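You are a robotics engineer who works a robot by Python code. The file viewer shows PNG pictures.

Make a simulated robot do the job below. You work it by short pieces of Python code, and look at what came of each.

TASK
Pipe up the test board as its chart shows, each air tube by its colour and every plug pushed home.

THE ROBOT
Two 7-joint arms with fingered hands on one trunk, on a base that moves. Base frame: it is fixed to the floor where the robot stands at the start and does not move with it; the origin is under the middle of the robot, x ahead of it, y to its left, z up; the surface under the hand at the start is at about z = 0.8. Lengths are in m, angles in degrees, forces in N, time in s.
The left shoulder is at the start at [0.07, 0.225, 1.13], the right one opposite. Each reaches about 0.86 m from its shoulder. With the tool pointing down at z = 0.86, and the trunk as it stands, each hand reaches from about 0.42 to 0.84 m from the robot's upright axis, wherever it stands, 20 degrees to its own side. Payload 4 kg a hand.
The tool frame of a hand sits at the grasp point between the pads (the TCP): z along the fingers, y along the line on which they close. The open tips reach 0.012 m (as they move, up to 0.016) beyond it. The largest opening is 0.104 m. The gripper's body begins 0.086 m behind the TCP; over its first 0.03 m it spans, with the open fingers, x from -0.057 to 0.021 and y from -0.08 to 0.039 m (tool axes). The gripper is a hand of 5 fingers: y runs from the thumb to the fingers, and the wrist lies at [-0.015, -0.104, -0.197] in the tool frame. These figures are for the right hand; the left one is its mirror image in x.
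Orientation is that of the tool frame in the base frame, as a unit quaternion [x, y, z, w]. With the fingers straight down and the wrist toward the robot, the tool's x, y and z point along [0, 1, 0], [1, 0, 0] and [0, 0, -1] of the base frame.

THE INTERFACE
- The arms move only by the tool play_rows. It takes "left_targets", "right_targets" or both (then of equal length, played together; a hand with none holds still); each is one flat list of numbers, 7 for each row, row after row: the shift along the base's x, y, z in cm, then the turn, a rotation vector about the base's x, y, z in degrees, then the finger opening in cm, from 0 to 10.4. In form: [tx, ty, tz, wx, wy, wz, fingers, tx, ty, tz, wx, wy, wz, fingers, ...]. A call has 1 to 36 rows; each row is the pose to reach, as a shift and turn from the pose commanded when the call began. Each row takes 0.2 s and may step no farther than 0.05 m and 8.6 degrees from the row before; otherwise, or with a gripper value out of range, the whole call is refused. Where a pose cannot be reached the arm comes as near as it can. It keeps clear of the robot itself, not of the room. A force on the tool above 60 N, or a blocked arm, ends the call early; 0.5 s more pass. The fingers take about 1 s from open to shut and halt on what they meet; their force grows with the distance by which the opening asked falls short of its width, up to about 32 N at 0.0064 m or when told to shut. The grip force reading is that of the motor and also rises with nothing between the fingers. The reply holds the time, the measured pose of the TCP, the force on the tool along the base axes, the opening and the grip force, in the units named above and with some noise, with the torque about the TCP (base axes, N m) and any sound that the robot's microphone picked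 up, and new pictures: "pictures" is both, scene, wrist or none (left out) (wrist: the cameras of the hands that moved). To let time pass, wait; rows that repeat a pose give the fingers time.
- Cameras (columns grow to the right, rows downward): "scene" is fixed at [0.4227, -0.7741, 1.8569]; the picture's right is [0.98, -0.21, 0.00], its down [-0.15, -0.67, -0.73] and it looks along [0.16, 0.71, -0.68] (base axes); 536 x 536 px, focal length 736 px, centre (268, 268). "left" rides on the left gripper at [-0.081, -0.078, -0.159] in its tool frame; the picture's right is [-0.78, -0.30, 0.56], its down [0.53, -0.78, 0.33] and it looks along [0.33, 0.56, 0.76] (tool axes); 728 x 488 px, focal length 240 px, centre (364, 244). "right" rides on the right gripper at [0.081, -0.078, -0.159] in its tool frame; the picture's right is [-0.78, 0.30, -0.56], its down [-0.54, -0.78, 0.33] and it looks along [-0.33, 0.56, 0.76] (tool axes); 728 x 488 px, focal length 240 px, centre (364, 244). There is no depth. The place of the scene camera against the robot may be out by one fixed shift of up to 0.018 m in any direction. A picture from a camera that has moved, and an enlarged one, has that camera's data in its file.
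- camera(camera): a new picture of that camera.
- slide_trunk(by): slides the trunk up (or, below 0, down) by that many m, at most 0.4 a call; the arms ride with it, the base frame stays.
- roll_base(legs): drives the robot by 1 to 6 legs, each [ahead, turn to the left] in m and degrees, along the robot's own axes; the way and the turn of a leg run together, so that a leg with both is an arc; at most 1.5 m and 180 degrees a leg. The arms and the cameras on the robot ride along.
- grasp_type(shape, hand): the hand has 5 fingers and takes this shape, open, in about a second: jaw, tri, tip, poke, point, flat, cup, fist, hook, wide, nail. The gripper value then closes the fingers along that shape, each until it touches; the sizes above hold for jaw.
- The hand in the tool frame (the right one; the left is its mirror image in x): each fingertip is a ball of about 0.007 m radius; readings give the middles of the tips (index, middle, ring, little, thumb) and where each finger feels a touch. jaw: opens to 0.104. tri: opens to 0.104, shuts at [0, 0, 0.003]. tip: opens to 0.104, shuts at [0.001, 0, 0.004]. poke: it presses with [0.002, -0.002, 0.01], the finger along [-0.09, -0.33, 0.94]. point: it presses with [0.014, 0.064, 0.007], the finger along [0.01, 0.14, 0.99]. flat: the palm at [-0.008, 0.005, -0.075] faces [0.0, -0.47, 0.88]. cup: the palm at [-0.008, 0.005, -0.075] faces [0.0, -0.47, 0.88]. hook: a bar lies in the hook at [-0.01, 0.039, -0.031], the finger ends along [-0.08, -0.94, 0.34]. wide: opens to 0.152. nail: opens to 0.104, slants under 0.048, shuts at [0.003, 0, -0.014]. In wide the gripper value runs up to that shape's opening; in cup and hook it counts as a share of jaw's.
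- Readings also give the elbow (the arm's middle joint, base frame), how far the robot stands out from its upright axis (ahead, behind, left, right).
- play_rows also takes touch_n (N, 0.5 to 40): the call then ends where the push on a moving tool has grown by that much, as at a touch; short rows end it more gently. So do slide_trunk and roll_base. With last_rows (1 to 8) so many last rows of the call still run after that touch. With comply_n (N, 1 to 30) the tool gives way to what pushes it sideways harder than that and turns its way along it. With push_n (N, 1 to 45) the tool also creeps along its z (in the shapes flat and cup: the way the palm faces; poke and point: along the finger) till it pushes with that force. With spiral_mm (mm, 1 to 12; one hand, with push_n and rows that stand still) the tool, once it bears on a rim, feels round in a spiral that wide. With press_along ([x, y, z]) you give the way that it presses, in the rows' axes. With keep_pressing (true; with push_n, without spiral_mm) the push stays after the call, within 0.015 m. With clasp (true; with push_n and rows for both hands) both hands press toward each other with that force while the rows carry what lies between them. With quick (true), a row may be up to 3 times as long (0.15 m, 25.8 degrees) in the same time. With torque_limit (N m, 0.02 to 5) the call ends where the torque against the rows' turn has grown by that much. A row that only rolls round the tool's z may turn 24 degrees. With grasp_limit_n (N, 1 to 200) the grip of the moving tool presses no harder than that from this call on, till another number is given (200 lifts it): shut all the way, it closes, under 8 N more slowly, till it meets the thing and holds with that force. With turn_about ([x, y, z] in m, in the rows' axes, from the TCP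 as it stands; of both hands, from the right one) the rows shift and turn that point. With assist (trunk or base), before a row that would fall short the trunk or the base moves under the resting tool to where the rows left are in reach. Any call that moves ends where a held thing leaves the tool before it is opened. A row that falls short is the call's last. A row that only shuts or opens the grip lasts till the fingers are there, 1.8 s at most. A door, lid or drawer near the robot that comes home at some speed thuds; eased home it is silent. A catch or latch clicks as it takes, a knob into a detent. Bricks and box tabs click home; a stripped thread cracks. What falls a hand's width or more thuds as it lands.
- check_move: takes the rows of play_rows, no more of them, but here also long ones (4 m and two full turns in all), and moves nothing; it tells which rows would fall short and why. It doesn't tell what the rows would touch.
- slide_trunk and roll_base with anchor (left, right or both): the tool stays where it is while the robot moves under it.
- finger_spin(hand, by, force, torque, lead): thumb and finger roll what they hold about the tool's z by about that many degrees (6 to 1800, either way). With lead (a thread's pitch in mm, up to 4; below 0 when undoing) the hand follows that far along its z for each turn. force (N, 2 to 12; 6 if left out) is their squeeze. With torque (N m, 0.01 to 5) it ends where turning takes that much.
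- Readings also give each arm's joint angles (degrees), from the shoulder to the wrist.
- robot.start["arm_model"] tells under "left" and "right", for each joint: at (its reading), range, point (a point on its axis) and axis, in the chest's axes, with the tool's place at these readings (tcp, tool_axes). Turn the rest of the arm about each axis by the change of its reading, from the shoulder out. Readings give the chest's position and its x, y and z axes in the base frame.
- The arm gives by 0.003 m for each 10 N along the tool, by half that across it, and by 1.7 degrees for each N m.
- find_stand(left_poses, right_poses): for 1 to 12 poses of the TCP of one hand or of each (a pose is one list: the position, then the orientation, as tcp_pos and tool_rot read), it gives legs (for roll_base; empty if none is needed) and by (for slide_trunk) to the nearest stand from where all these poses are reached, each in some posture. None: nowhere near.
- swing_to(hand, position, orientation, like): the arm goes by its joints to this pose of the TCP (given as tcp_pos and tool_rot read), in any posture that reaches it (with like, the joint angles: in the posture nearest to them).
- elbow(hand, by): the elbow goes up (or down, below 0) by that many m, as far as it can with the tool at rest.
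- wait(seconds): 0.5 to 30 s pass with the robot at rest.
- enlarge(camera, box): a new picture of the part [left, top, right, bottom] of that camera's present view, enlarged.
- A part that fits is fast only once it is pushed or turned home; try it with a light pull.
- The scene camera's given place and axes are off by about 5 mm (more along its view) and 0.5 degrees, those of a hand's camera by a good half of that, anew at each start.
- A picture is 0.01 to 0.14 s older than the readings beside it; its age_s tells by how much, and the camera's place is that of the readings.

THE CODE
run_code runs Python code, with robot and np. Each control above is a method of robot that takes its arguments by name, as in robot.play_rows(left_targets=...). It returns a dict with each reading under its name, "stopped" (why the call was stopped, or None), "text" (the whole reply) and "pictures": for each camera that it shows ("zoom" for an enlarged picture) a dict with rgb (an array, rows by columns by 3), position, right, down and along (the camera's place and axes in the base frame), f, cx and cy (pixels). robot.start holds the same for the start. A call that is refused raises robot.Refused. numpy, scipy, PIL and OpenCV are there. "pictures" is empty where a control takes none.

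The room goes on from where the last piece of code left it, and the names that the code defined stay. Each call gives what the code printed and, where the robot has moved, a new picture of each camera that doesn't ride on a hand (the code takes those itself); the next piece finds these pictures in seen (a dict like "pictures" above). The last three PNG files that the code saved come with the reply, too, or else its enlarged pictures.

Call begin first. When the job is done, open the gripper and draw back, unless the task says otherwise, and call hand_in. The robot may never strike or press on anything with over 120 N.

Request:
begin()

```text
The code runs in /workdir/runs/start0.
t: 0.0
left_tcp_pos: [0.4429, 0.3675, 1.1239]
left_tool_rot: [0.708, 0.707, 0.0, 0.0]
left_wrist_force: [0.5, 0.5, -0.1]
left_ft_torque: [0.01, 0.0, 0.01]
left_width: 0.1039
left_gripper_force: 0.1
left_shape: jaw
left_fingertips: [[-0.0062, 0.0584, 0.0033], [0.011, 0.0596, 0.0038], [0.0278, 0.0596, 0.0005], [0.0431, 0.0568, -0.0195], [0.0004, -0.0587, 0.0015]]
left_joint angles: [62.6, 67.3, -14.9, 117.7, 76.9, -110.0, 33.4]
left_elbow: [0.1995, 0.5271, 1.0864]
right_tcp_pos: [0.5095, -0.0707, 1.05]
right_tool_rot: [0.707, 0.707, -0.001, 0.0]
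right_wrist_force: [0.6, -0.5, -1.0]
right_ft_torque: [0.01, 0.03, -0.03]
right_width: 0.1037
right_gripper_force: 0.1
right_shape: jaw
right_fingertips: [[0.0059, 0.0577, 0.0035], [-0.0113, 0.0593, 0.0044], [-0.0282, 0.0586, -0.0006], [-0.0428, 0.0569, -0.0195], [0.0002, -0.0581, 0.0028]]
right_joint angles: [90.6, 30.3, -68.6, 114.3, -118.2, 102.9, -105.2]
right_elbow: [0.3648, -0.3763, 1.1411]
trunk travel left (down, up): [-0.625, 0.315]
robot x, y, heading: [0.0008, 0.0013, -0.0]
stands out: [0.586, 0.27, 0.606, 0.447]
chest position: [0.0005, -0.0006, 1.13]
chest axes: [[1.0, 0.0, -0.0002], [0.0, 1.0, -0.0001], [0.0002, 0.0001, 1.0]]
at 0 s; pictures: scene
```

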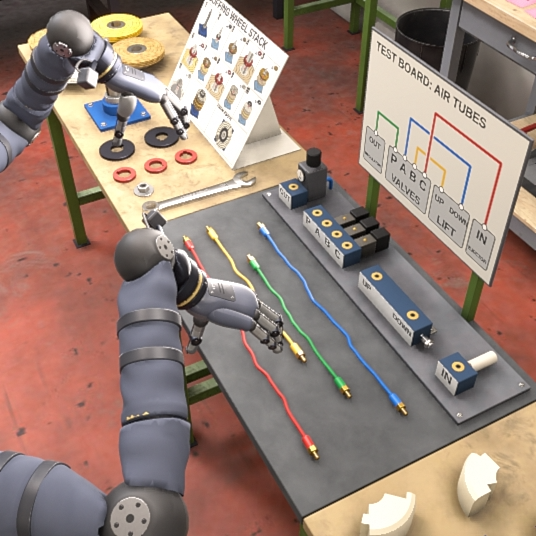

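```python
from PIL import Image
import json
def sv(p,n): Image.fromarray(p['rgb']).save(n)
r=robot.enlarge(camera='scene',box=[350,20,536,300]); sv(r['pictures']['zoom'],'a.png')
print({k:v for k,v in r['pictures']['zoom'].items() if k!='rgb'})
r=robot.enlarge(camera='scene',box=[250,130,536,430]); sv(r['pictures']['zoom'],'b.png')
r=robot.camera(camera='right'); sv(r['pictures']['right'],'c.png')
print({k:v for k,v in r['pictures']['right'].items() if k!='rgb'})
print(robot.start['arm_model'])
print({k:v for k,v in robot.start['pictures']['scene'].items() if k!='rgb'})
```

```text
{'position': array([ 0.4227, -0.7741,  1.8569]), 'right': array([ 0.9771, -0.2126,  0.    ]), 'down': array([-0.1453, -0.6677, -0.7301]), 'along': array([ 0.1552,  0.7134, -0.6833]), 'f': 1409.5, 'cx': 23.0, 'cy': 474.7, 'age_s': 0.102}
{'position': array([0.4316, 0.0097, 1.2072]), 'right': array([ 0.2959, -0.7761,  0.5568]), 'down': array([-0.7767, -0.5348, -0.3326]), 'along': array([ 0.5559, -0.3341, -0.7611]), 'f': 240.5, 'cx': 364.0, 'cy': 244.0, 'age_s': 0.025}
{'left': {'at': [62.59, 67.32, -14.94, 117.67, 76.87, -109.98, 33.38], 'range': [[-66.0, 170.0], [-23.0, 147.0], [-147.0, 147.0], [2.0, 144.0], [-164.0, 164.0], [-115.0, 115.0], [-172.0, 172.0]], 'point': [[0.0698, 0.1549, 0.0001], [0.0698, 0.2249, 0.0001], [0.1037, 0.3162, -0.0175], [0.1959, 0.5274, -0.0434], [0.2499, 0.4915, 0.0343], [0.3388, 0.3826, 0.1914], [0.3719, 0.3826, 0.1474]], 'axis': [[0.0, -1.0, -0.0001], [0.4601, -0.0001, 0.8878], [-0.3424, -0.9227, 0.1773], [0.6729, -0.3725, -0.6391], [-0.4217, 0.5166, -0.7452], [-0.4389, -0.8354, -0.3307], [-0.6016, -0.0002, 0.7988]], 'slides': [False, False, False, False, False, False, False], 'tcp': [0.4432, 0.3676, -0.0059], 'tool_axes': [[-0.0006, 1.0, -0.0002], [1.0, 0.0006, -0.0003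], [-0.0003, -0.0002, -1.0]]}, 'right': {'at': [90.6, 30.34, -68.61, 114.32, -118.21, 102.95, -105.25], 'range': [[-66.0, 170.0], [-23.0, 147.0], [-147.0, 147.0], [2.0, 144.0], [-164.0, 164.0], [-115.0, 115.0], [-172.0, 172.0]], 'point': [[0.0698, -0.1551, 0.0001], [0.0698, -0.2251, 0.0001], [0.1552, -0.2751, 0.001], [0.3639, -0.3758, 0.0105], [0.3904, -0.2851, 0.0467], [0.4051, -0.0869, 0.117], [0.4382, -0.0869, 0.073]], 'axis': [[0.0, -1.0, -0.0001], [0.0107, 0.0001, -0.9999], [0.863, -0.5051, 0.0091], [-0.1941, -0.3148, 0.9291], [0.0697, 0.9403, 0.3332], [-0.7705, 0.2629, -0.5808], [0.6019, 0.0001, -0.7985]], 'slides': [False, False, False, False, False, False, False], 'tcp': [0.5096, -0.0719, -0.0803], 'tool_axes': [[-0.0001, 1.0, 0.0], [1.0, 0.0001, 0.0002], [0.0002, 0.0, -1.0]]}}
{'position': array([ 0.4227, -0.7741,  1.8569]), 'right': array([ 0.9771, -0.2126,  0.    ]), 'down': array([-0.1453, -0.6677, -0.7301]), 'along': array([ 0.1552,  0.7134, -0.6833]), 'f': 736.3, 'cx': 268.0, 'cy': 268.0, 'age_s': 0.102}
at 0 s; pictures: a.png, b.png, c.png
```

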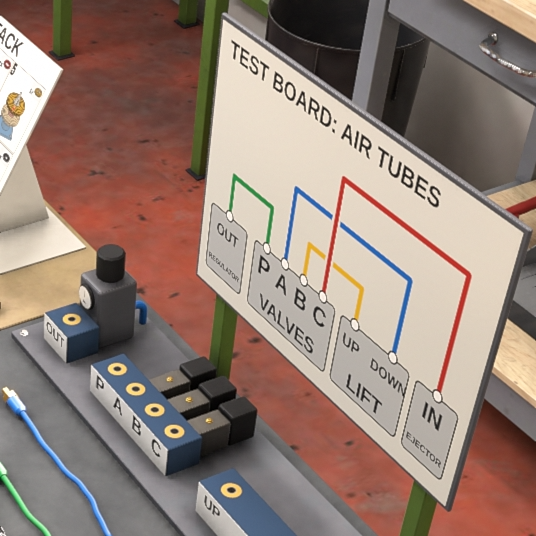

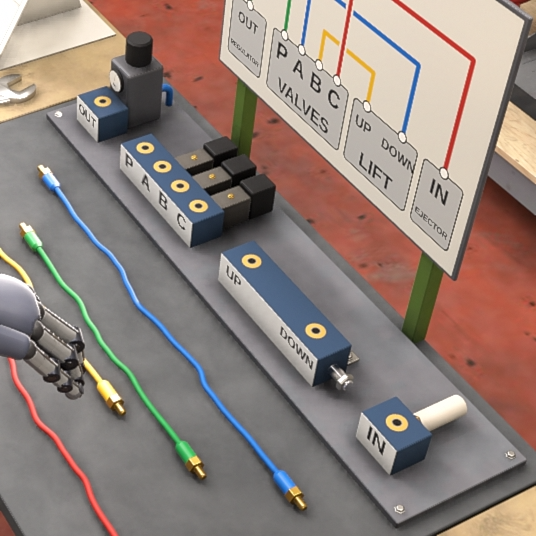

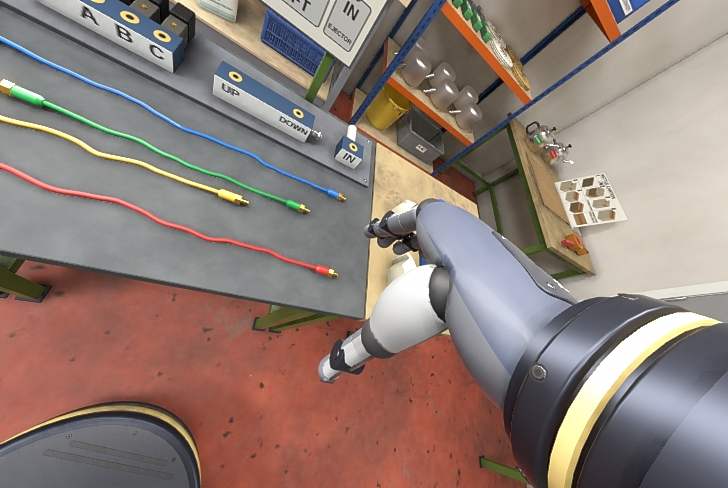

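```python
r=robot.enlarge(camera='scene',box=[360,100,510,260]); sv(r['pictures']['zoom'],'a.png')
r=robot.enlarge(camera='scene',box=[280,330,420,470]); sv(r['pictures']['zoom'],'b.png')
r=robot.camera(camera='left'); sv(r['pictures']['left'],'c.png')
print({k:v for k,v in r['pictures']['left'].items() if k!='rgb'})
```

```text
{'position': array([0.366 , 0.286 , 1.2828]), 'right': array([-0.2948, -0.7767, -0.5566]), 'down': array([-0.778 ,  0.5334, -0.3322]), 'along': array([ 0.5549,  0.3351, -0.7615]), 'f': 240.5, 'cx': 364.0, 'cy': 244.0, 'age_s': 0.03}
at 0 s; pictures: a.png, b.png, c.png
```

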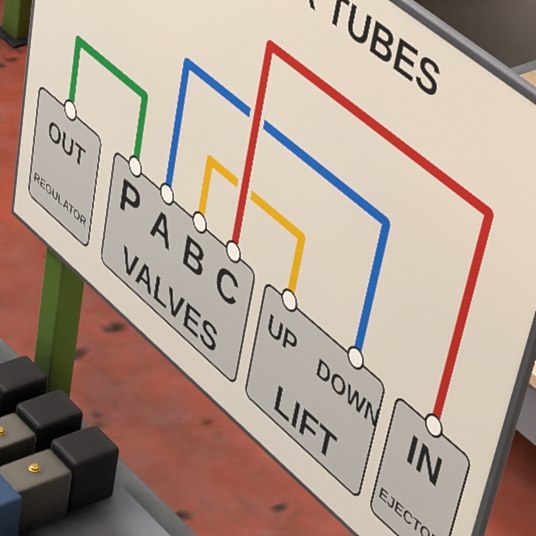

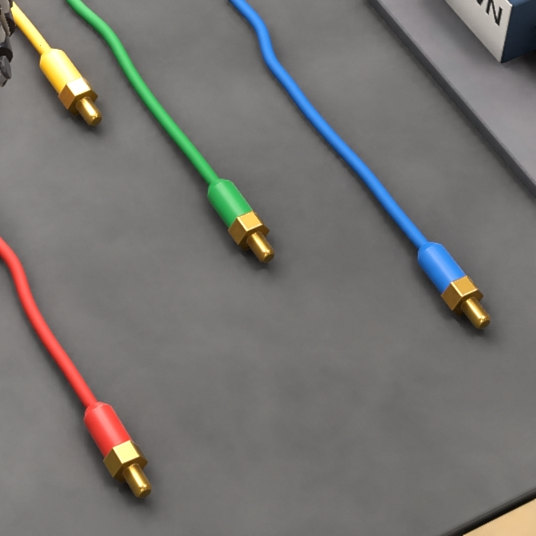

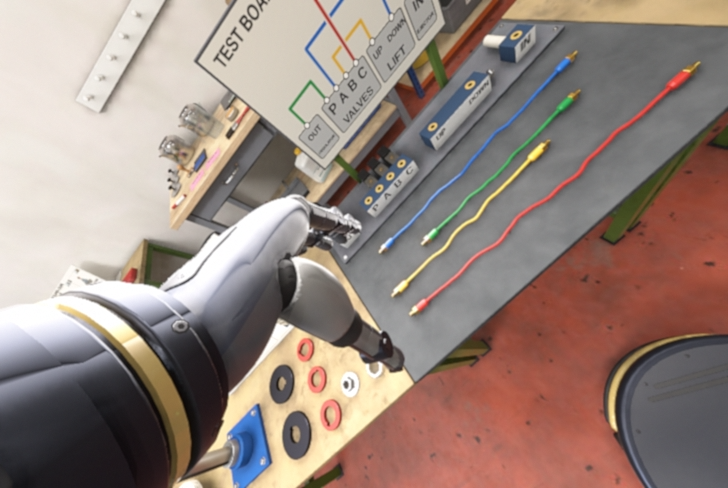

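```python
from scipy.spatial.transform import Rotation as Rot
import cv2
np.set_printoptions(precision=4,suppress=True,linewidth=160)
def ray(p,u,v):
    d=p['along']+p['right']*(u-p['cx'])/p['f']+p['down']*(v-p['cy'])/p['f']
    return np.array(p['position']),d/np.linalg.norm(d)
def proj(p,X):
    d=np.array(X)-p['position']; z=d@p['along']
    return np.array([p['cx']+p['f']*(d@p['right'])/z,p['cy']+p['f']*(d@p['down'])/z])
def onz(p,u,v,z):
    o,d=ray(p,u,v); return o+d*(z-o[2])/d[2]
def tri(rays):
    A=np.zeros((3,3));b=np.zeros(3)
    for o,d in rays:
        M=np.eye(3)-np.outer(d,d);A+=M;b+=M@o
    X=np.linalg.solve(A,b)
    return X,[float(np.linalg.norm(np.cross(X-o,d))) for o,d in rays]
S=robot.camera(camera='scene')['pictures']['scene']
Rr=robot.camera(camera='right')['pictures']['right']
Ll=robot.camera(camera='left')['pictures']['left']
pts={'UP':[(390.5,276),(236,77),(436,128)],'DOWN':[(426.5,315),(298,114),(479,82)],'IN':[(472,367),(353,146),(519,33)],'C':[(361,245),(162,35),(402,163)],
'redR':[(317,458),(338,274),(699,64)],'blueR':[(406,414),(346,199),(577,53)],'greenR':[(350,397),(309,211),(581,92)],'yelR':[(305,361),(249,203),(550,141)]}
for k,v in pts.items():
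    print(k,tri([ray(S,*v[0]),ray(Rr,*v[1]),ray(Ll,*v[2])]))
pts={'redL':[(185,236),(410,316)],'yelL':[(208,226),(392,296)],'greenL':[(249,254),(422,245)],'blueL':[(259,222),(379,253)],'P':[(331,213),(369,201)]}
for k,v in pts.items():
    print(k,tri([ray(S,*v[0]),ray(Ll,*v[1])]))
r=robot.enlarge(camera='right',box=[190,150,360,290]); sv(r['pictures']['zoom'],'a.png'); print(r['pictures']['zoom']['rgb'].shape)
r=robot.enlarge(camera='right',box=[0,0,240,160]); sv(r['pictures']['zoom'],'b.png')
r=robot.enlarge(camera='scene',box=[170,190,290,310]); sv(r['pictures']['zoom'],'c.png')
```

```text
UP (array([0.8707, 0.2068, 0.8333]), [0.018768251240335994, 0.014056458719817816, 0.014754840112533448])
DOWN (array([0.8944, 0.0825, 0.842 ]), [0.021587302146498337, 0.016901392582419236, 0.018460687098579617])
IN (array([ 0.9374, -0.0451,  0.8359]), [0.014737209373198721, 0.012443855318238004, 0.012411233716721705])
C (array([0.845 , 0.3179, 0.829 ]), [0.01696033790173284, 0.017537807267405392, 0.01211528227217172])
redR (array([ 0.6374, -0.1394,  0.8031]), [0.0061956228028891315, 0.005223357679868839, 0.0015326446373455872])
blueR (array([ 0.8104, -0.0883,  0.8016]), [0.0066288900234117735, 0.005143445030426105, 0.0032059065116386465])
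greenR (array([ 0.7253, -0.0323,  0.8008]), [0.007843069365918111, 0.00586411189211783, 0.003915364050869069])
yelR (array([0.6678, 0.0627, 0.8029]), [0.007611462860560945, 0.007403041258418056, 0.0024064624109183985])
redL (array([0.5012, 0.4577, 0.8073]), [0.0045561234907671435, 0.0045561234907669675])
yelL (array([0.5559, 0.4776, 0.8095]), [0.0040821225941277085, 0.004082122594127634])
greenL (array([0.6258, 0.3673, 0.8085]), [0.0052624426750809425, 0.005262442675080961])
blueL (array([0.6697, 0.4691, 0.8067]), [0.004485253981979169, 0.004485253981979184])
P (array([0.8231, 0.4368, 0.8234]), [0.01129812681568195, 0.01129812681568205])
(488, 728, 3)
at 0 s; pictures: a.png, b.png, c.png
```

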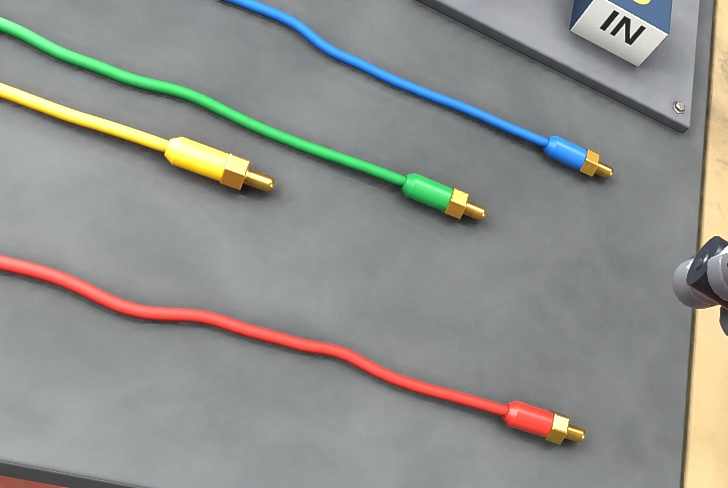

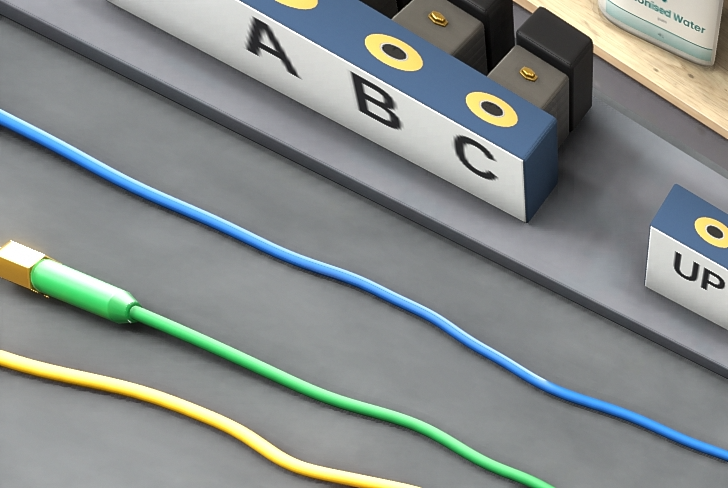

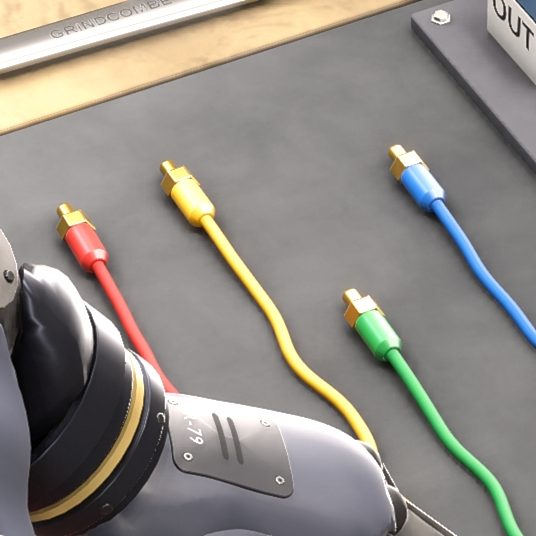

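```python
def ortho(p,z,x0,x1,y0,y1,res=0.001,grid=0.05):
    xs=np.arange(x1,x0,-res); ys=np.arange(y1,y0,-res)
    X,Y=np.meshgrid(xs,ys,indexing='ij')
    D=np.stack([X,Y,np.full_like(X,z)],-1)-p['position']
    zz=D@p['along']
    u=p['cx']+p['f']*(D@p['right'])/zz-0.5; v=p['cy']+p['f']*(D@p['down'])/zz-0.5
    u[zz<0]=-1
    im=cv2.remap(p['rgb'],u.astype(np.float32),v.astype(np.float32),cv2.INTER_LINEAR).copy()
    if grid:
        for gx in np.arange(np.ceil(x0/grid)*grid,x1,grid):
            i=int(round((x1-gx)/res)); cv2.line(im,(0,i),(8,i),(255,255,255),1); cv2.putText(im,'%.2f'%gx,(10,i+4),0,0.35,(255,255,255))
            for gy in np.arange(np.ceil(y0/grid)*grid,y1,grid):
                j=int(round((y1-gy)/res)); cv2.circle(im,(j,i),1,(255,255,255),-1)
        for gy in np.arange(np.ceil(y0/grid)*grid,y1,grid):
            j=int(round((y1-gy)/res)); cv2.putText(im,'%.2f'%gy,(j-12,12),0,0.35,(255,255,255))
    return im
Image.fromarray(ortho(S,0.8,0.3,1.15,-0.3,0.7)).save('a.png')
Image.fromarray(ortho(Ll,0.8,0.3,1.15,-0.3,0.7)).save('b.png')
Image.fromarray(ortho(Rr,0.8,0.3,1.15,-0.3,0.7)).save('c.png')
```

```text
at 0 s; pictures: a.png, b.png, c.png
```

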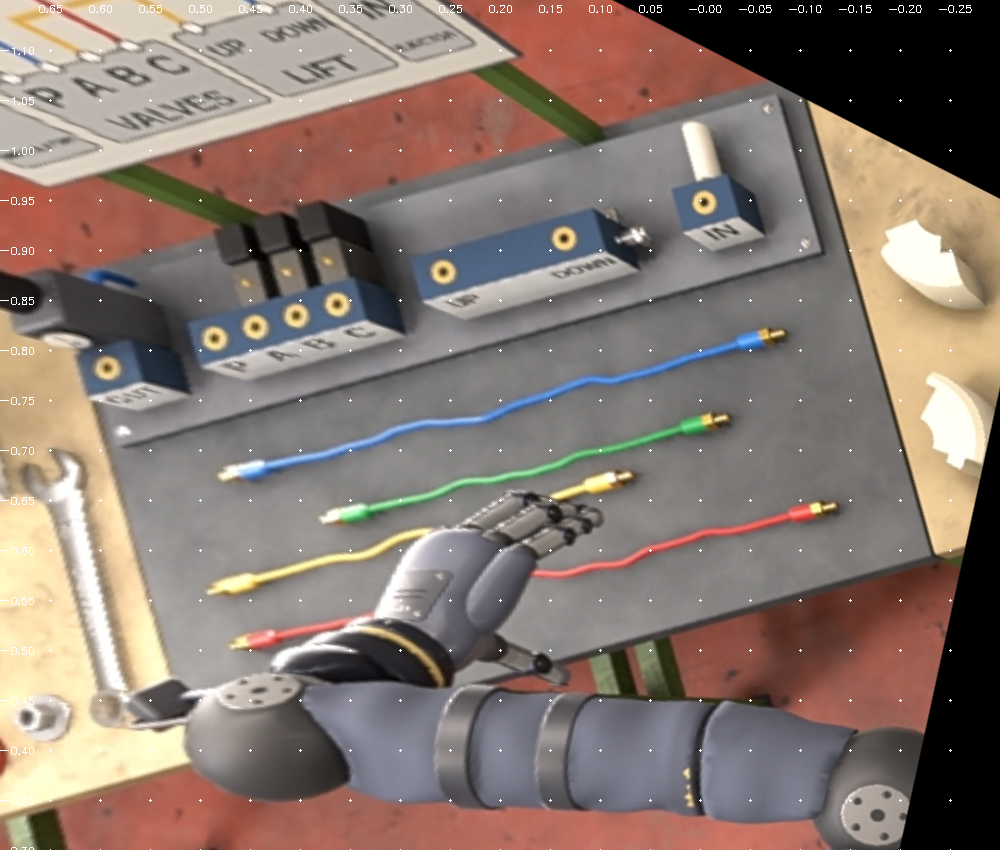

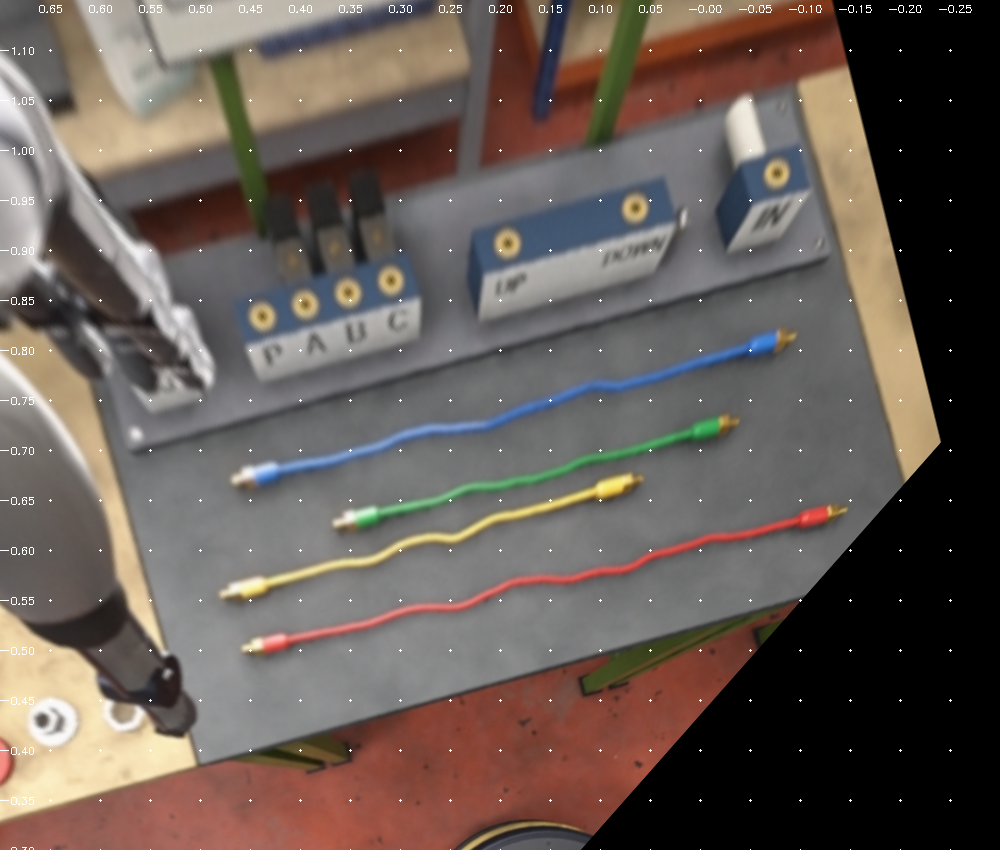

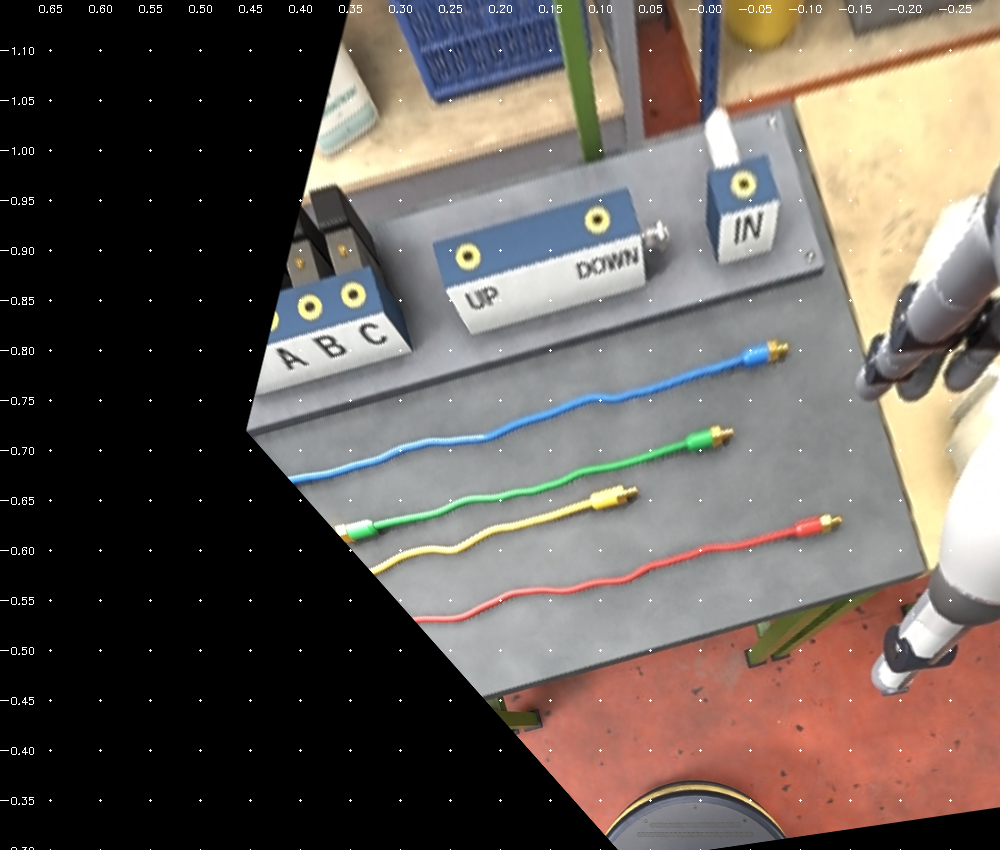

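```python
def hold(hand,w,n=1,**kw):
    return robot.play_rows(**{hand+'_targets':[0,0,0,0,0,0,w]*n},**kw)
for sh in ['tri','tip','nail']:
    r=robot.grasp_type(shape=sh,hand='right')
    print(sh,r['right_width'],r['right_fingertips'])
    for w in [4,1.6]:
        r=hold('right',w,2)
        print(w,r['right_width'],r['right_fingertips'])
    L2=robot.camera(camera='left')['pictures']['left']
    c=proj(L2,np.array(r['right_tcp_pos'])+[-0.02,0,0.04]); print(c)
    z=robot.enlarge(camera='left',box=[int(c[0]-75),max(0,int(c[1]-50)),int(c[0]+75),max(0,int(c[1]-50))+100])['pictures']['zoom']
    z2=robot.enlarge(camera='scene',box=[170,250,310,390])['pictures']['zoom']
    z3=robot.enlarge(camera='right',box=[280,160,520,400])['pictures']['zoom']
    Image.fromarray(np.hstack([z2['rgb'][:488],z3['rgb']])).save(sh+'.png')
print(r['text'])
```

```text
tri 0.102 [[0.007, 0.059, 0.0025], [-0.0084, 0.0588, 0.0042], [-0.0246, -0.0078, -0.0499], [-0.0361, -0.0088, -0.0556], [0.0002, -0.0581, 0.0028]]
4 0.0384 [[0.0075, 0.026, 0.0037], [-0.0085, 0.0276, 0.0033], [-0.0249, -0.0071, -0.0553], [-0.0362, -0.0076, -0.0617], [-0.0015, -0.0271, 0.0024]]
1.6 0.0158 [[0.0077, 0.0147, 0.0038], [-0.0089, 0.0146, 0.0043], [-0.0249, -0.0071, -0.0553], [-0.0375, -0.0077, -0.0615], [0.0002, -0.0155, 0.0027]]
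[1237.4157 -314.438 ]
Traceback (most recent call last):
  File "code5", line 12, in <module>
    z=robot.enlarge(camera='left',box=[int(c[0]-75),max(0,int(c[1]-50)),int(c[0]+75),max(0,int(c[1]-50))+100])['pictures']['zoom']
      ~~~~~~~~~~~~~^^^^^^^^^^^^^^^^^^^^^^^^^^^^^^^^^^^^^^^^^^^^^^^^^^^^^^^^^^^^^^^^^^^^^^^^^^^^^^^^^^^^^^^^^^^
Refused: 1162 is not a number from 0 to 728
at 4 s; pictures: scene
```

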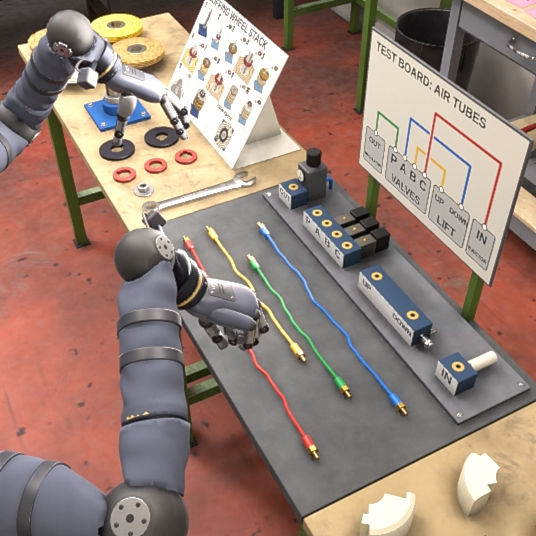

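```python
for sh in ['tri','tip']:
    r=robot.grasp_type(shape=sh,hand='right')
    for w in [1.6]:
        r=hold('right',w,2)
        print(sh,w,r['right_width'],r['right_fingertips'])
    z2=robot.enlarge(camera='scene',box=[170,250,310,390])['pictures']['zoom']
    z3=robot.enlarge(camera='right',box=[280,160,520,400])['pictures']['zoom']
    Image.fromarray(np.hstack([z2['rgb'][:488],z3['rgb']])).save(sh+'.png')
print(r['text'])
```

```text
tri 1.6 0.0139 [[0.009, 0.014, 0.0039], [-0.0087, 0.0142, 0.0039], [-0.0249, -0.0071, -0.0553], [-0.0375, -0.0077, -0.0615], [-0.0003, -0.0144, 0.0025]]
tip 1.6 0.0121 [[0.0012, 0.013, 0.0042], [-0.0096, -0.0044, -0.047], [-0.0256, -0.0064, -0.0556], [-0.0357, -0.0075, -0.0622], [-0.0002, -0.0154, 0.0028]]
t: 10.2
left_tcp_pos: [0.4429, 0.3675, 1.1239]
left_tool_rot: [0.708, 0.707, 0.0, 0.0]
left_wrist_force: [0.9, 0.1, -1.0]
left_mean force: [-0.03, -0.03, -0.09]
left_ft_torque: [-0.01, -0.01, -0.01]
left_width: 0.1039
left_gripper_force: 0.0
left_shape: jaw
left_fingertips: [[-0.0062, 0.0584, 0.0033], [0.011, 0.0596, 0.0038], [0.0278, 0.0596, 0.0005], [0.0431, 0.0568, -0.0195], [0.0004, -0.0587, 0.0015]]
left_joint angles: [62.6, 67.3, -14.9, 117.7, 76.9, -110.0, 33.4]
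left_elbow: [0.1995, 0.5271, 1.0864]
right_tcp_pos: [0.5095, -0.0707, 1.0501]
right_tool_rot: [0.707, 0.707, -0.001, 0.0]
right_wrist_force: [0.5, 0.3, 0.1]
right_mean force: [-0.07, 0.13, 0.0]
right_ft_torque: [0.02, 0.01, 0.0]
right_width: 0.0121
right_gripper_force: 0.1
right_shape: tip
right_fingertips: [[0.0012, 0.013, 0.0042], [-0.0096, -0.0044, -0.047], [-0.0256, -0.0064, -0.0556], [-0.0357, -0.0075, -0.0622], [-0.0002, -0.0154, 0.0028]]
right_joint angles: [90.6, 30.3, -68.6, 114.3, -118.2, 102.9, -105.2]
right_elbow: [0.3648, -0.3763, 1.1411]
right joints allow a turn about the tool's z of: [310.0, -50.0]
trunk travel left (down, up): [-0.625, 0.315]
robot x, y, heading: [0.0008, 0.0013, -0.0]
stands out: [0.552, 0.27, 0.606, 0.447]
chest position: [0.0005, -0.0006, 1.13]
chest axes: [[1.0, 0.0, -0.0002], [0.0, 1.0, -0.0001], [0.0002, 0.0001, 1.0]]
at 10 s; pictures: scene, tri.png, tip.png
```

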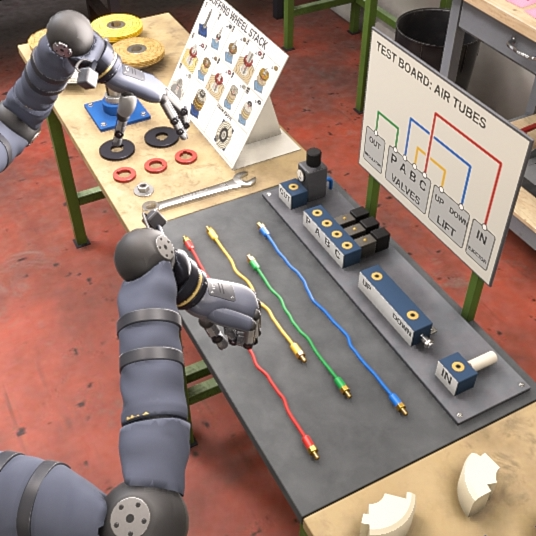

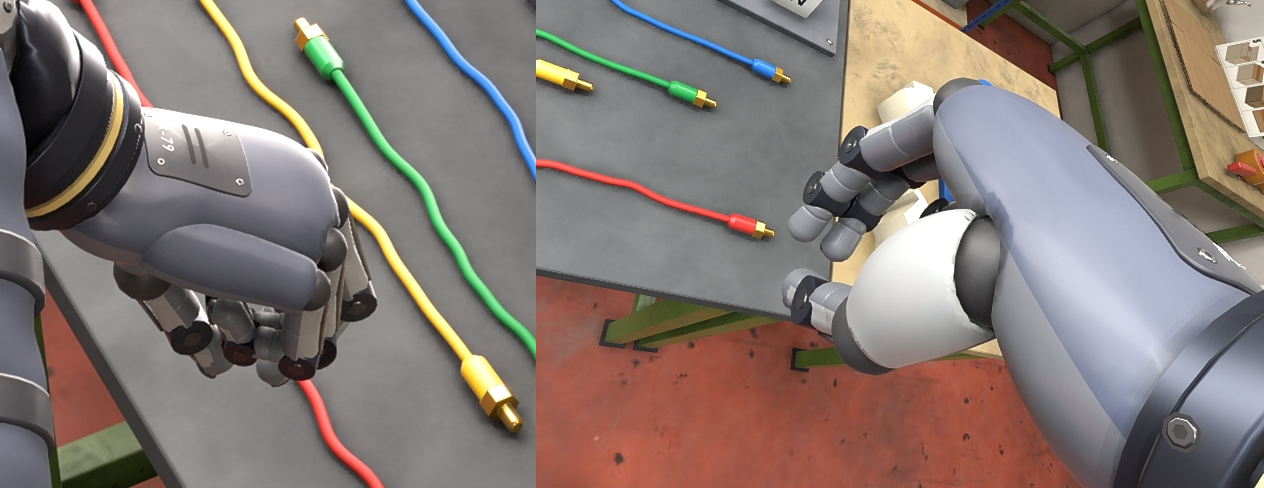

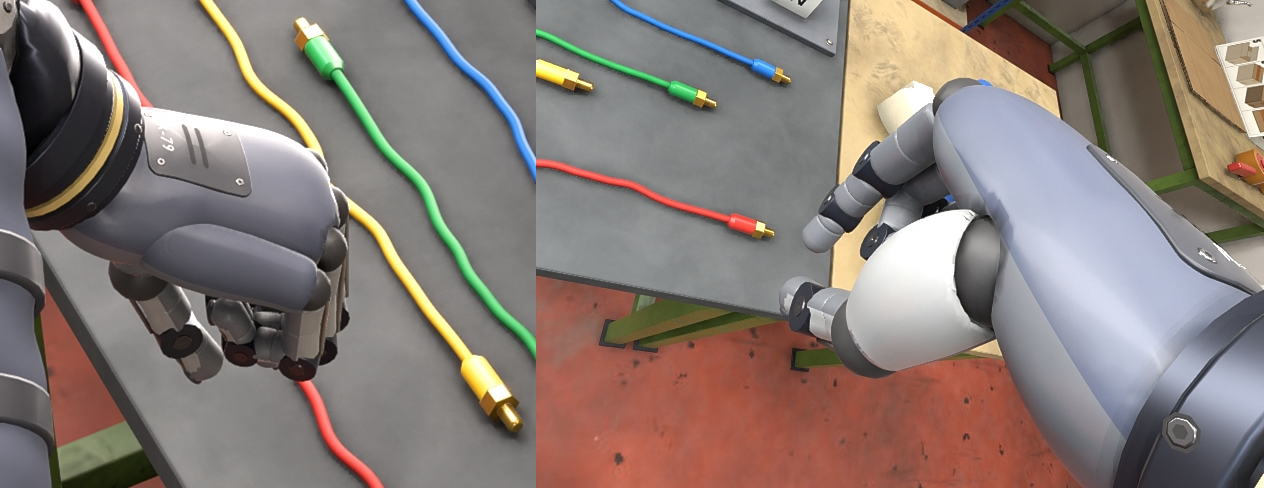

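```python
robot.grasp_type(shape='tri',hand='right'); robot.grasp_type(shape='tri',hand='left')
r=robot.roll_base(legs=[[0,15],[0.14,0]])
print(r['text'])
```

```text
t: 15.1
left_tcp_pos: [0.458, 0.5106, 1.1236]
left_tool_rot: [0.605, 0.796, 0.0, 0.001]
left_wrist_force: [-0.1, -0.5, 1.3]
left_ft_torque: [0.0, -0.02, -0.01]
left_width: 0.1023
left_gripper_force: 0.1
left_shape: tri
left_fingertips: [[-0.0083, 0.0586, 0.0031], [0.0088, 0.0596, 0.0041], [0.0251, -0.0078, -0.055], [0.037, -0.0095, -0.0608], [0.0002, -0.0592, 0.0016]]
left_joint angles: [62.6, 67.3, -15.0, 117.6, 76.8, -110.0, 33.4]
left_elbow: [0.1779, 0.5971, 1.0894]
right_tcp_pos: [0.6402, 0.1036, 1.0489]
right_tool_rot: [0.605, 0.797, 0.0, 0.0]
right_wrist_force: [-1.1, 0.2, -0.2]
right_ft_torque: [0.0, 0.01, 0.0]
right_width: 0.0969
right_gripper_force: 0.0
right_shape: tri
right_fingertips: [[0.0089, 0.0566, 0.0048], [-0.0091, 0.0586, 0.0046], [-0.0256, -0.0064, -0.0556], [-0.0357, -0.0075, -0.0622], [-0.0005, -0.0589, 0.0019]]
right_joint angles: [90.6, 30.3, -68.6, 114.4, -118.2, 103.0, -105.2]
right_elbow: [0.5811, -0.2268, 1.1404]
trunk travel left (down, up): [-0.625, 0.315]
robot x, y, heading: [0.1281, 0.0383, 15.4]
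stands out: [0.585, 0.27, 0.606, 0.447]
chest position: [0.1302, 0.0377, 1.1295]
chest axes: [[0.9634, 0.268, 0.0008], [-0.268, 0.9634, -0.0001], [-0.0008, -0.0001, 1.0]]
at 15 s; pictures: scene
```

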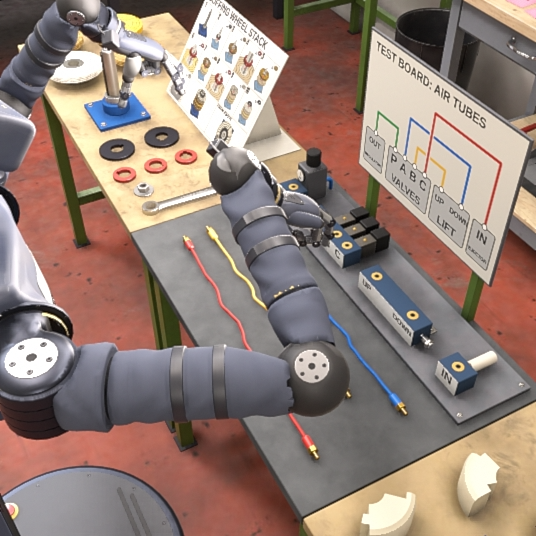

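```python
TH=np.radians(15.0)
EA=np.array([np.cos(TH),np.sin(TH),0]); EB=np.array([-np.sin(TH),np.cos(TH),0]); EZ=np.array([0,0,1.])
TB=np.stack([EA,EB,EZ],1)
def W(a,b,z): return TB@np.array([a,b,z])
def T(X): return TB.T@np.array(X)
last={}
def upd(r):
    for k,v in r.items():
        if k not in('pictures',): last[k]=v
    return r
upd(r)
WID={'left':10.2,'right':10.2}
def pose(h,r=None):
    r=r or last
    return np.array(r[h+'_tcp_pos']),Rot.from_quat(r[h+'_tool_rot']).as_matrix()
def mkrows(p0,R0,wps,w0,step=0.03,astep=6):
    rows=[];pc,Rc,wc=p0,R0,w0
    for wp in wps:
        p,R=wp[0],wp[1]; w=wp[2] if len(wp)>2 and wp[2] is not None else wc
        rv=Rot.from_matrix(R@Rc.T).as_rotvec()
        n=max(1,int(np.ceil(max(np.linalg.norm(p-pc)/step,np.degrees(np.linalg.norm(rv))/astep))))
        for i in range(1,n+1):
            t=i/n
            rows.append((pc+(p-pc)*t,Rot.from_rotvec(rv*t).as_matrix()@Rc,w))
        pc,Rc,wc=p,R,w
    return rows
def flat(rows,p0,R0):
    out=[]
    for p,R,w in rows:
        out+=list((p-p0)*100)+list(np.degrees(Rot.from_matrix(R@R0.T).as_rotvec()))+[w]
    return [float(x) for x in out]
def path(h,wps,step=0.03,astep=6,check=False,**kw):
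    p0,R0=pose(h)
    rows=mkrows(p0,R0,wps,WID[h],step,astep)
    if check:
        rows=mkrows(p0,R0,wps,WID[h],0.06,12)
        return robot.check_move(**{h+'_targets':flat(rows,p0,R0)})['text']
    while rows:
        ch,rows=rows[:30],rows[30:]
        p0,R0=pose(h)
        r=upd(robot.play_rows(**{h+'_targets':flat(ch,p0,R0)},**kw))
        WID[h]=ch[-1][2]
        if r['stopped']: print('STOPPED',r['stopped']); break
    p1,R1=pose(h)
    e=np.linalg.norm(p1-wps[-1][0]); ea=np.degrees(Rot.from_matrix(R1@wps[-1][1].T).magnitude())
    if e>0.002 or ea>1: print('off by',e,ea)
    return r
def go(h,p,R=None,w=None,**kw):
    if R is None: R=pose(h)[1]
    return path(h,[(np.array(p,float),R,w)],**kw)
def st(h):
    p,R=pose(h); print(h,'T',T(p),'q',last[h+'_joint angles'],'F',last[h+'_wrist_force'],'w',last[h+'_width'],'gf',last[h+'_gripper_force'],'elbow',T(last[h+'_elbow']))
AM=robot.start['arm_model']
def fk(h,q):
    m=AM[h]; Rm=np.eye(3); t=np.zeros(3); P=[]
    for i in range(7):
        ax=np.array(m['axis'][i]); ax/=np.linalg.norm(ax); pt=np.array(m['point'][i])
        P.append(Rm@pt+t)
        Ri=Rot.from_rotvec(ax*np.radians(q[i]-m['at'][i])).as_matrix()
        t=Rm@(pt-Ri@pt)+t; Rm=Rm@Ri
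    return Rm@np.array(m['tcp'])+t, Rm@np.array(m['tool_axes']).T, np.array(P)
def chest(): return np.array(last['chest position']),np.array(last['chest axes']).T
for h in('left','right'):
    p,R,P=fk(h,last[h+'_joint angles']); c,C=chest(); print(c+C@p,pose(h)[0],np.round(C@R-pose(h)[1],3).max(), c+C@P[3])
p,R=pose('right')
r=go('right',p+[0.02,-0.05,0.03]); st('right'); print(pose('right')[0]-p)
print(r.keys())
```

```text
[0.4589 0.511  1.1237] [0.458  0.5106 1.1236] 0.002 [0.1777 0.5983 1.0862]
[0.6399 0.1052 1.0496] [0.6402 0.1036 1.0489] 0.001 [ 0.5815 -0.2266  1.1403]
off by 0.003491418050019239 0.0
right T [ 0.654  -0.1205  1.081 ] q [95.2, 39.3, -68.0, 114.0, -112.0, 100.0, -112.0] F [0.3, 0.6, 0.9] w 0.0943 gf 0.0 elbow [ 0.4778 -0.4145  1.1605]
[ 0.0227 -0.0507  0.0321]
dict_keys(['stopped', 'text', 't', 'left_tcp_pos', 'left_tool_rot', 'left_wrist_force', 'left_ft_torque', 'left_width', 'left_gripper_force', 'left_shape', 'left_fingertips', 'left_joint angles', 'left_elbow', 'right_tcp_pos', 'right_tool_rot', 'right_wrist_force', 'right_ft_torque', 'right_width', 'right_gripper_force', 'right_shape', 'right_fingertips', 'right_joint angles', 'right_elbow', "right joints allow a turn about the tool's z of", 'trunk travel left (down, up)', 'robot x, y, heading', 'stands out', 'chest position', 'chest axes', 'pictures'])
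at 19 s; pictures: scene
```

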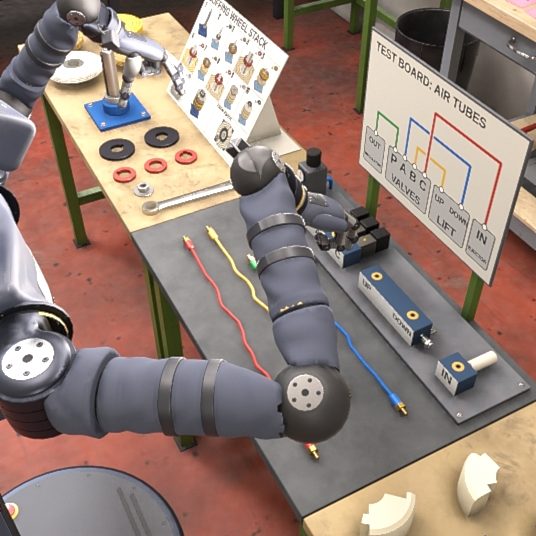

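```python
PORT0={'OUT':(0.782,0.593),'P':(0.812,0.486),'A':(0.824,0.445),'B':(0.835,0.404),'C':(0.846,0.363),'UP':(0.879,0.257),'DOWN':(0.912,0.136),'IN':(0.948,-0.004)}
c0=np.array(S['position'])
PORT={k:c0+(np.array([*v,0.8])-c0)*(c0[2]-0.85)/(c0[2]-0.8)+[0,-0.008,0] for k,v in PORT0.items()}
for k in PORT: print(k,T(PORT[k]))
def RH(h,yaw,pitch,roll=0):
    # tool z: yaw (deg, ccw from table a), pitch below the horizontal; index side up
    y,p=np.radians(yaw),np.radians(pitch)
    z=W(np.cos(y)*np.cos(p),np.sin(y)*np.cos(p),-np.sin(p))
    up=W(np.cos(y)*np.sin(p),np.sin(y)*np.sin(p),np.cos(p))
    x=up if h=='right' else -up
    R=np.stack([x,np.cross(z,x),z],1)
    return R@Rot.from_euler('z',roll,degrees=True).as_matrix()
print(RH('right',90,90),pose('right')[1]); print(RH('left',-90,90))
SZ={'scene':(536,536),'left':(728,488),'right':(728,488)}
def zoom(cam,X,base=None,mag=6):
    base=base or robot.camera(camera=cam)['pictures'][cam]
    if (np.array(X)-base['position'])@base['along']<0.02: return None
    c=proj(base,X); w,hh=SZ[cam]; bw,bh=w/mag,hh/mag
    if not(0<c[0]<w and 0<c[1]<hh): return None
    l=min(max(c[0]-bw/2,0),w-bw); t=min(max(c[1]-bh/2,0),hh-bh)
    z=robot.enlarge(camera=cam,box=[int(l),int(t),int(l+bw),int(t+bh)])['pictures']['zoom']
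    z['cam']=cam
    if cam!='scene': z['tp'],z['tR']=pose(cam)
    return z
def rings(z):
    im=cv2.GaussianBlur(z['rgb'],(0,0),0.8).astype(int)
    m=((im[...,0]-im[...,2])>25)&(im[...,0]>110)&(im[...,1]>90)
    cs,hi=cv2.findContours(m.astype(np.uint8),cv2.RETR_CCOMP,cv2.CHAIN_APPROX_NONE)
    out=[]
    if hi is None: return out
    for c,hh in zip(cs,hi[0]):
        if hh[3]<0 and hh[2]>=0 and len(c)>30:
            e=cv2.fitEllipse(c); A=cv2.contourArea(c); Ae=np.pi*e[1][0]*e[1][1]/4
            x,y,w_,h_=cv2.boundingRect(c)
            if abs(A/Ae-1)<0.04 and x>1 and y>1 and x+w_<im.shape[1]-1 and y+h_<im.shape[0]-1:
                out.append((e[0][0]+0.5,e[0][1]+0.5,e[1][0],e[1][1],c[:,0,:]+0.5))
    return out
OBS=[]
def survey(cam,names=None):
    base=robot.camera(camera=cam)['pictures'][cam]; got=[]
    for k in names or PORT:
        z=zoom(cam,PORT[k],base)
        if z is None: continue
        for g in rings(z):
            X=onz(z,g[0],g[1],PORT[k][2])
            if np.linalg.norm(X-PORT[k])<0.019 :
                OBS.append(dict(k=k,z={a:b for a,b in z.items() if a!='rgb'},uv=g[:2],c=g[4])); got.append((k,np.round(T(X),4)[:2].tolist()))
    print(cam,got); return base
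b=survey('right'); sv(b,'a.png')
r=go('right',W(0.70,-0.25,1.0),RH('right',70,70)); st('right')
b=survey('right'); sv(b,'b.png')
r=go('left',W(0.70,0.25,1.02),RH('left',-80,80)); st('left')
b=survey('left'); sv(b,'c.png')
b=survey('scene')
```

```text
OUT [0.8736 0.3046 0.85  ]
P [0.8748 0.1987 0.85  ]
A [0.8758 0.158  0.85  ]
B [0.8758 0.1176 0.85  ]
C [0.8758 0.0772 0.85  ]
UP [ 0.88   -0.0285  0.85  ]
DOWN [ 0.8806 -0.148   0.85  ]
IN [ 0.8792 -0.2857  0.85  ]
[[-0.2588  0.9659 -0.    ]
 [ 0.9659  0.2588  0.    ]
 [ 0.      0.     -1.    ]] [[-0.2689  0.9632  0.    ]
 [ 0.9632  0.2689  0.    ]
 [ 0.      0.     -1.    ]]
[[-0.2588  0.9659  0.    ]
 [ 0.9659  0.2588 -0.    ]
 [-0.      0.     -1.    ]]
right []
off by 0.004839484838658735 0.24229316275448873
right T [ 0.6982 -0.2473  0.9964] q [76.2, 64.4, -64.7, 116.3, -119.5, 74.9, -101.9] F [0.0, 1.2, 0.3] w 0.0943 gf 0.0 elbow [ 0.3665 -0.5106  1.1042]
right []
left T [0.7004 0.2505 1.0199] q [63.3, 48.5, -38.1, 110.4, 55.2, -96.3, 54.4] F [-0.8, -0.9, 0.5] w 0.0953 gf 0.0 elbow [0.4129 0.4687 1.0384]
left [('OUT', [0.8647, 0.3122]), ('P', [0.8658, 0.2074]), ('A', [0.8661, 0.1677]), ('B', [0.8663, 0.1278]), ('C', [0.8668, 0.088]), ('UP', [0.8702, -0.0217]), ('DOWN', [0.8711, -0.1402])]
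scene [('OUT', [0.8759, 0.3122]), ('P', [0.8768, 0.2061]), ('A', [0.8775, 0.1658]), ('C', [0.8779, 0.0849]), ('UP', [0.8815, -0.0207]), ('IN', [0.881, -0.278])]
at 33 s; pictures: scene, a.png, b.png, c.png
```

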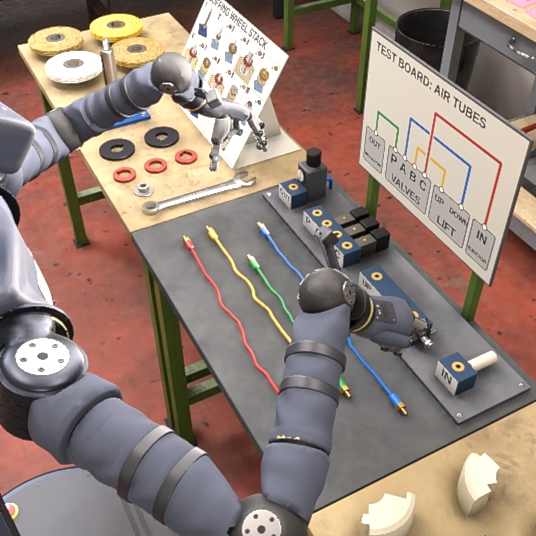

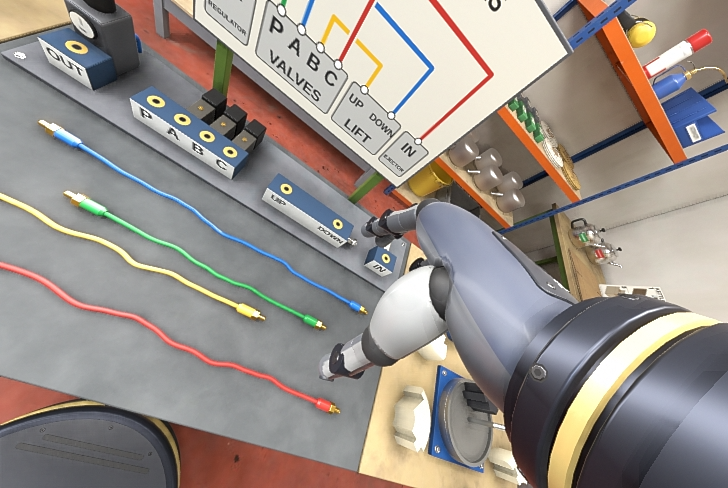

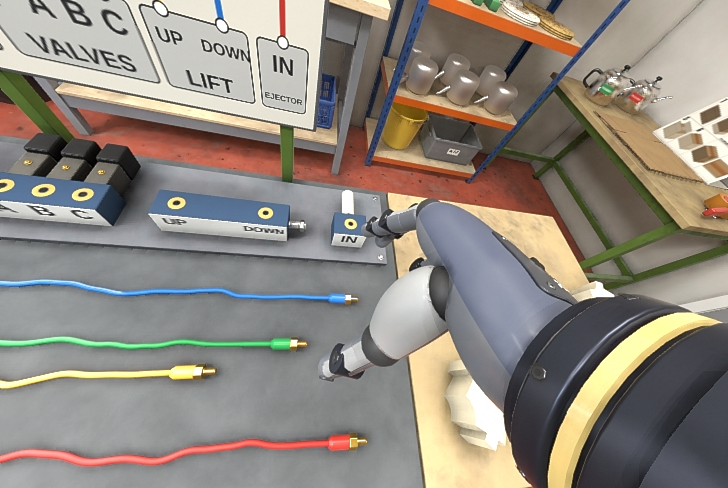

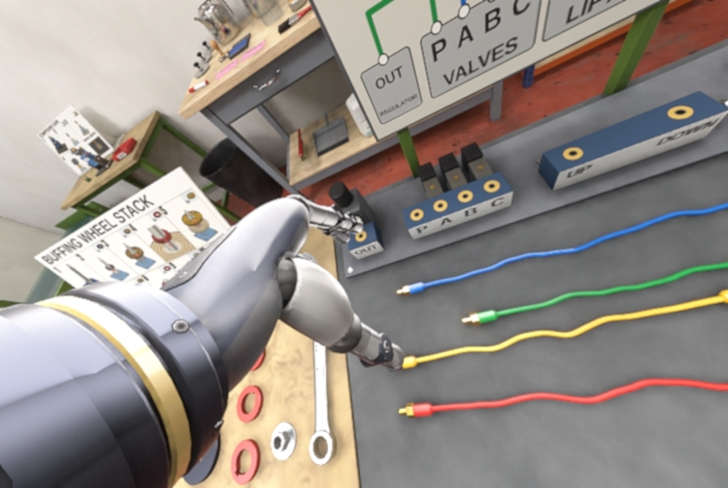

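```python
r=upd(robot.wait(seconds=0.5)); st('right'); print(last['chest position'],last['robot x, y, heading'])
base=robot.camera(camera='right')['pictures']['right']
for k in ['A','UP','DOWN','IN']:
    z=zoom('right',PORT[k],base)
    if z is None: continue
    print(k,[(np.round(g[:4],1),T(onz(z,g[0],g[1],0.84))) for g in rings(z)])
sv(z,'a.png')
```

```text
right T [ 0.6984 -0.2474  0.9961] q [76.6, 64.2, -64.5, 116.2, -119.1, 75.4, -102.1] F [0.6, 0.4, 0.9] w 0.0943 gf 0.1 elbow [ 0.3709 -0.512   1.098 ]
[0.1309, 0.0372, 1.1267] [0.1281, 0.0383, 15.4]
A [(array([488.6, 359.3,  69.7, 130.2]), array([0.865 , 0.0957, 0.84  ])), (array([254.3, 333.5,  70.4, 141.4]), array([0.8644, 0.1367, 0.84  ])), (array([599. , 223.4,  26.1,  43.8]), array([0.9088, 0.0939, 0.84  ])), (array([385.6, 195.6,  26.9,  47.5]), array([0.9081, 0.1345, 0.84  ])), (array([159.3, 165.9,  27.4,  51.3]), array([0.9075, 0.1751, 0.84  ]))]
UP [(array([292.6, 294.8,  68.6, 107.3]), array([ 0.8698, -0.0126,  0.84  ]))]
DOWN [(array([311.9, 288.4,  65.6,  87.6]), array([ 0.8719, -0.135 ,  0.84  ]))]
IN [(array([316.3, 284.9,  59. ,  74.2]), array([ 0.8712, -0.2732,  0.84  ]))]
at 37 s; pictures: scene, a.png
```

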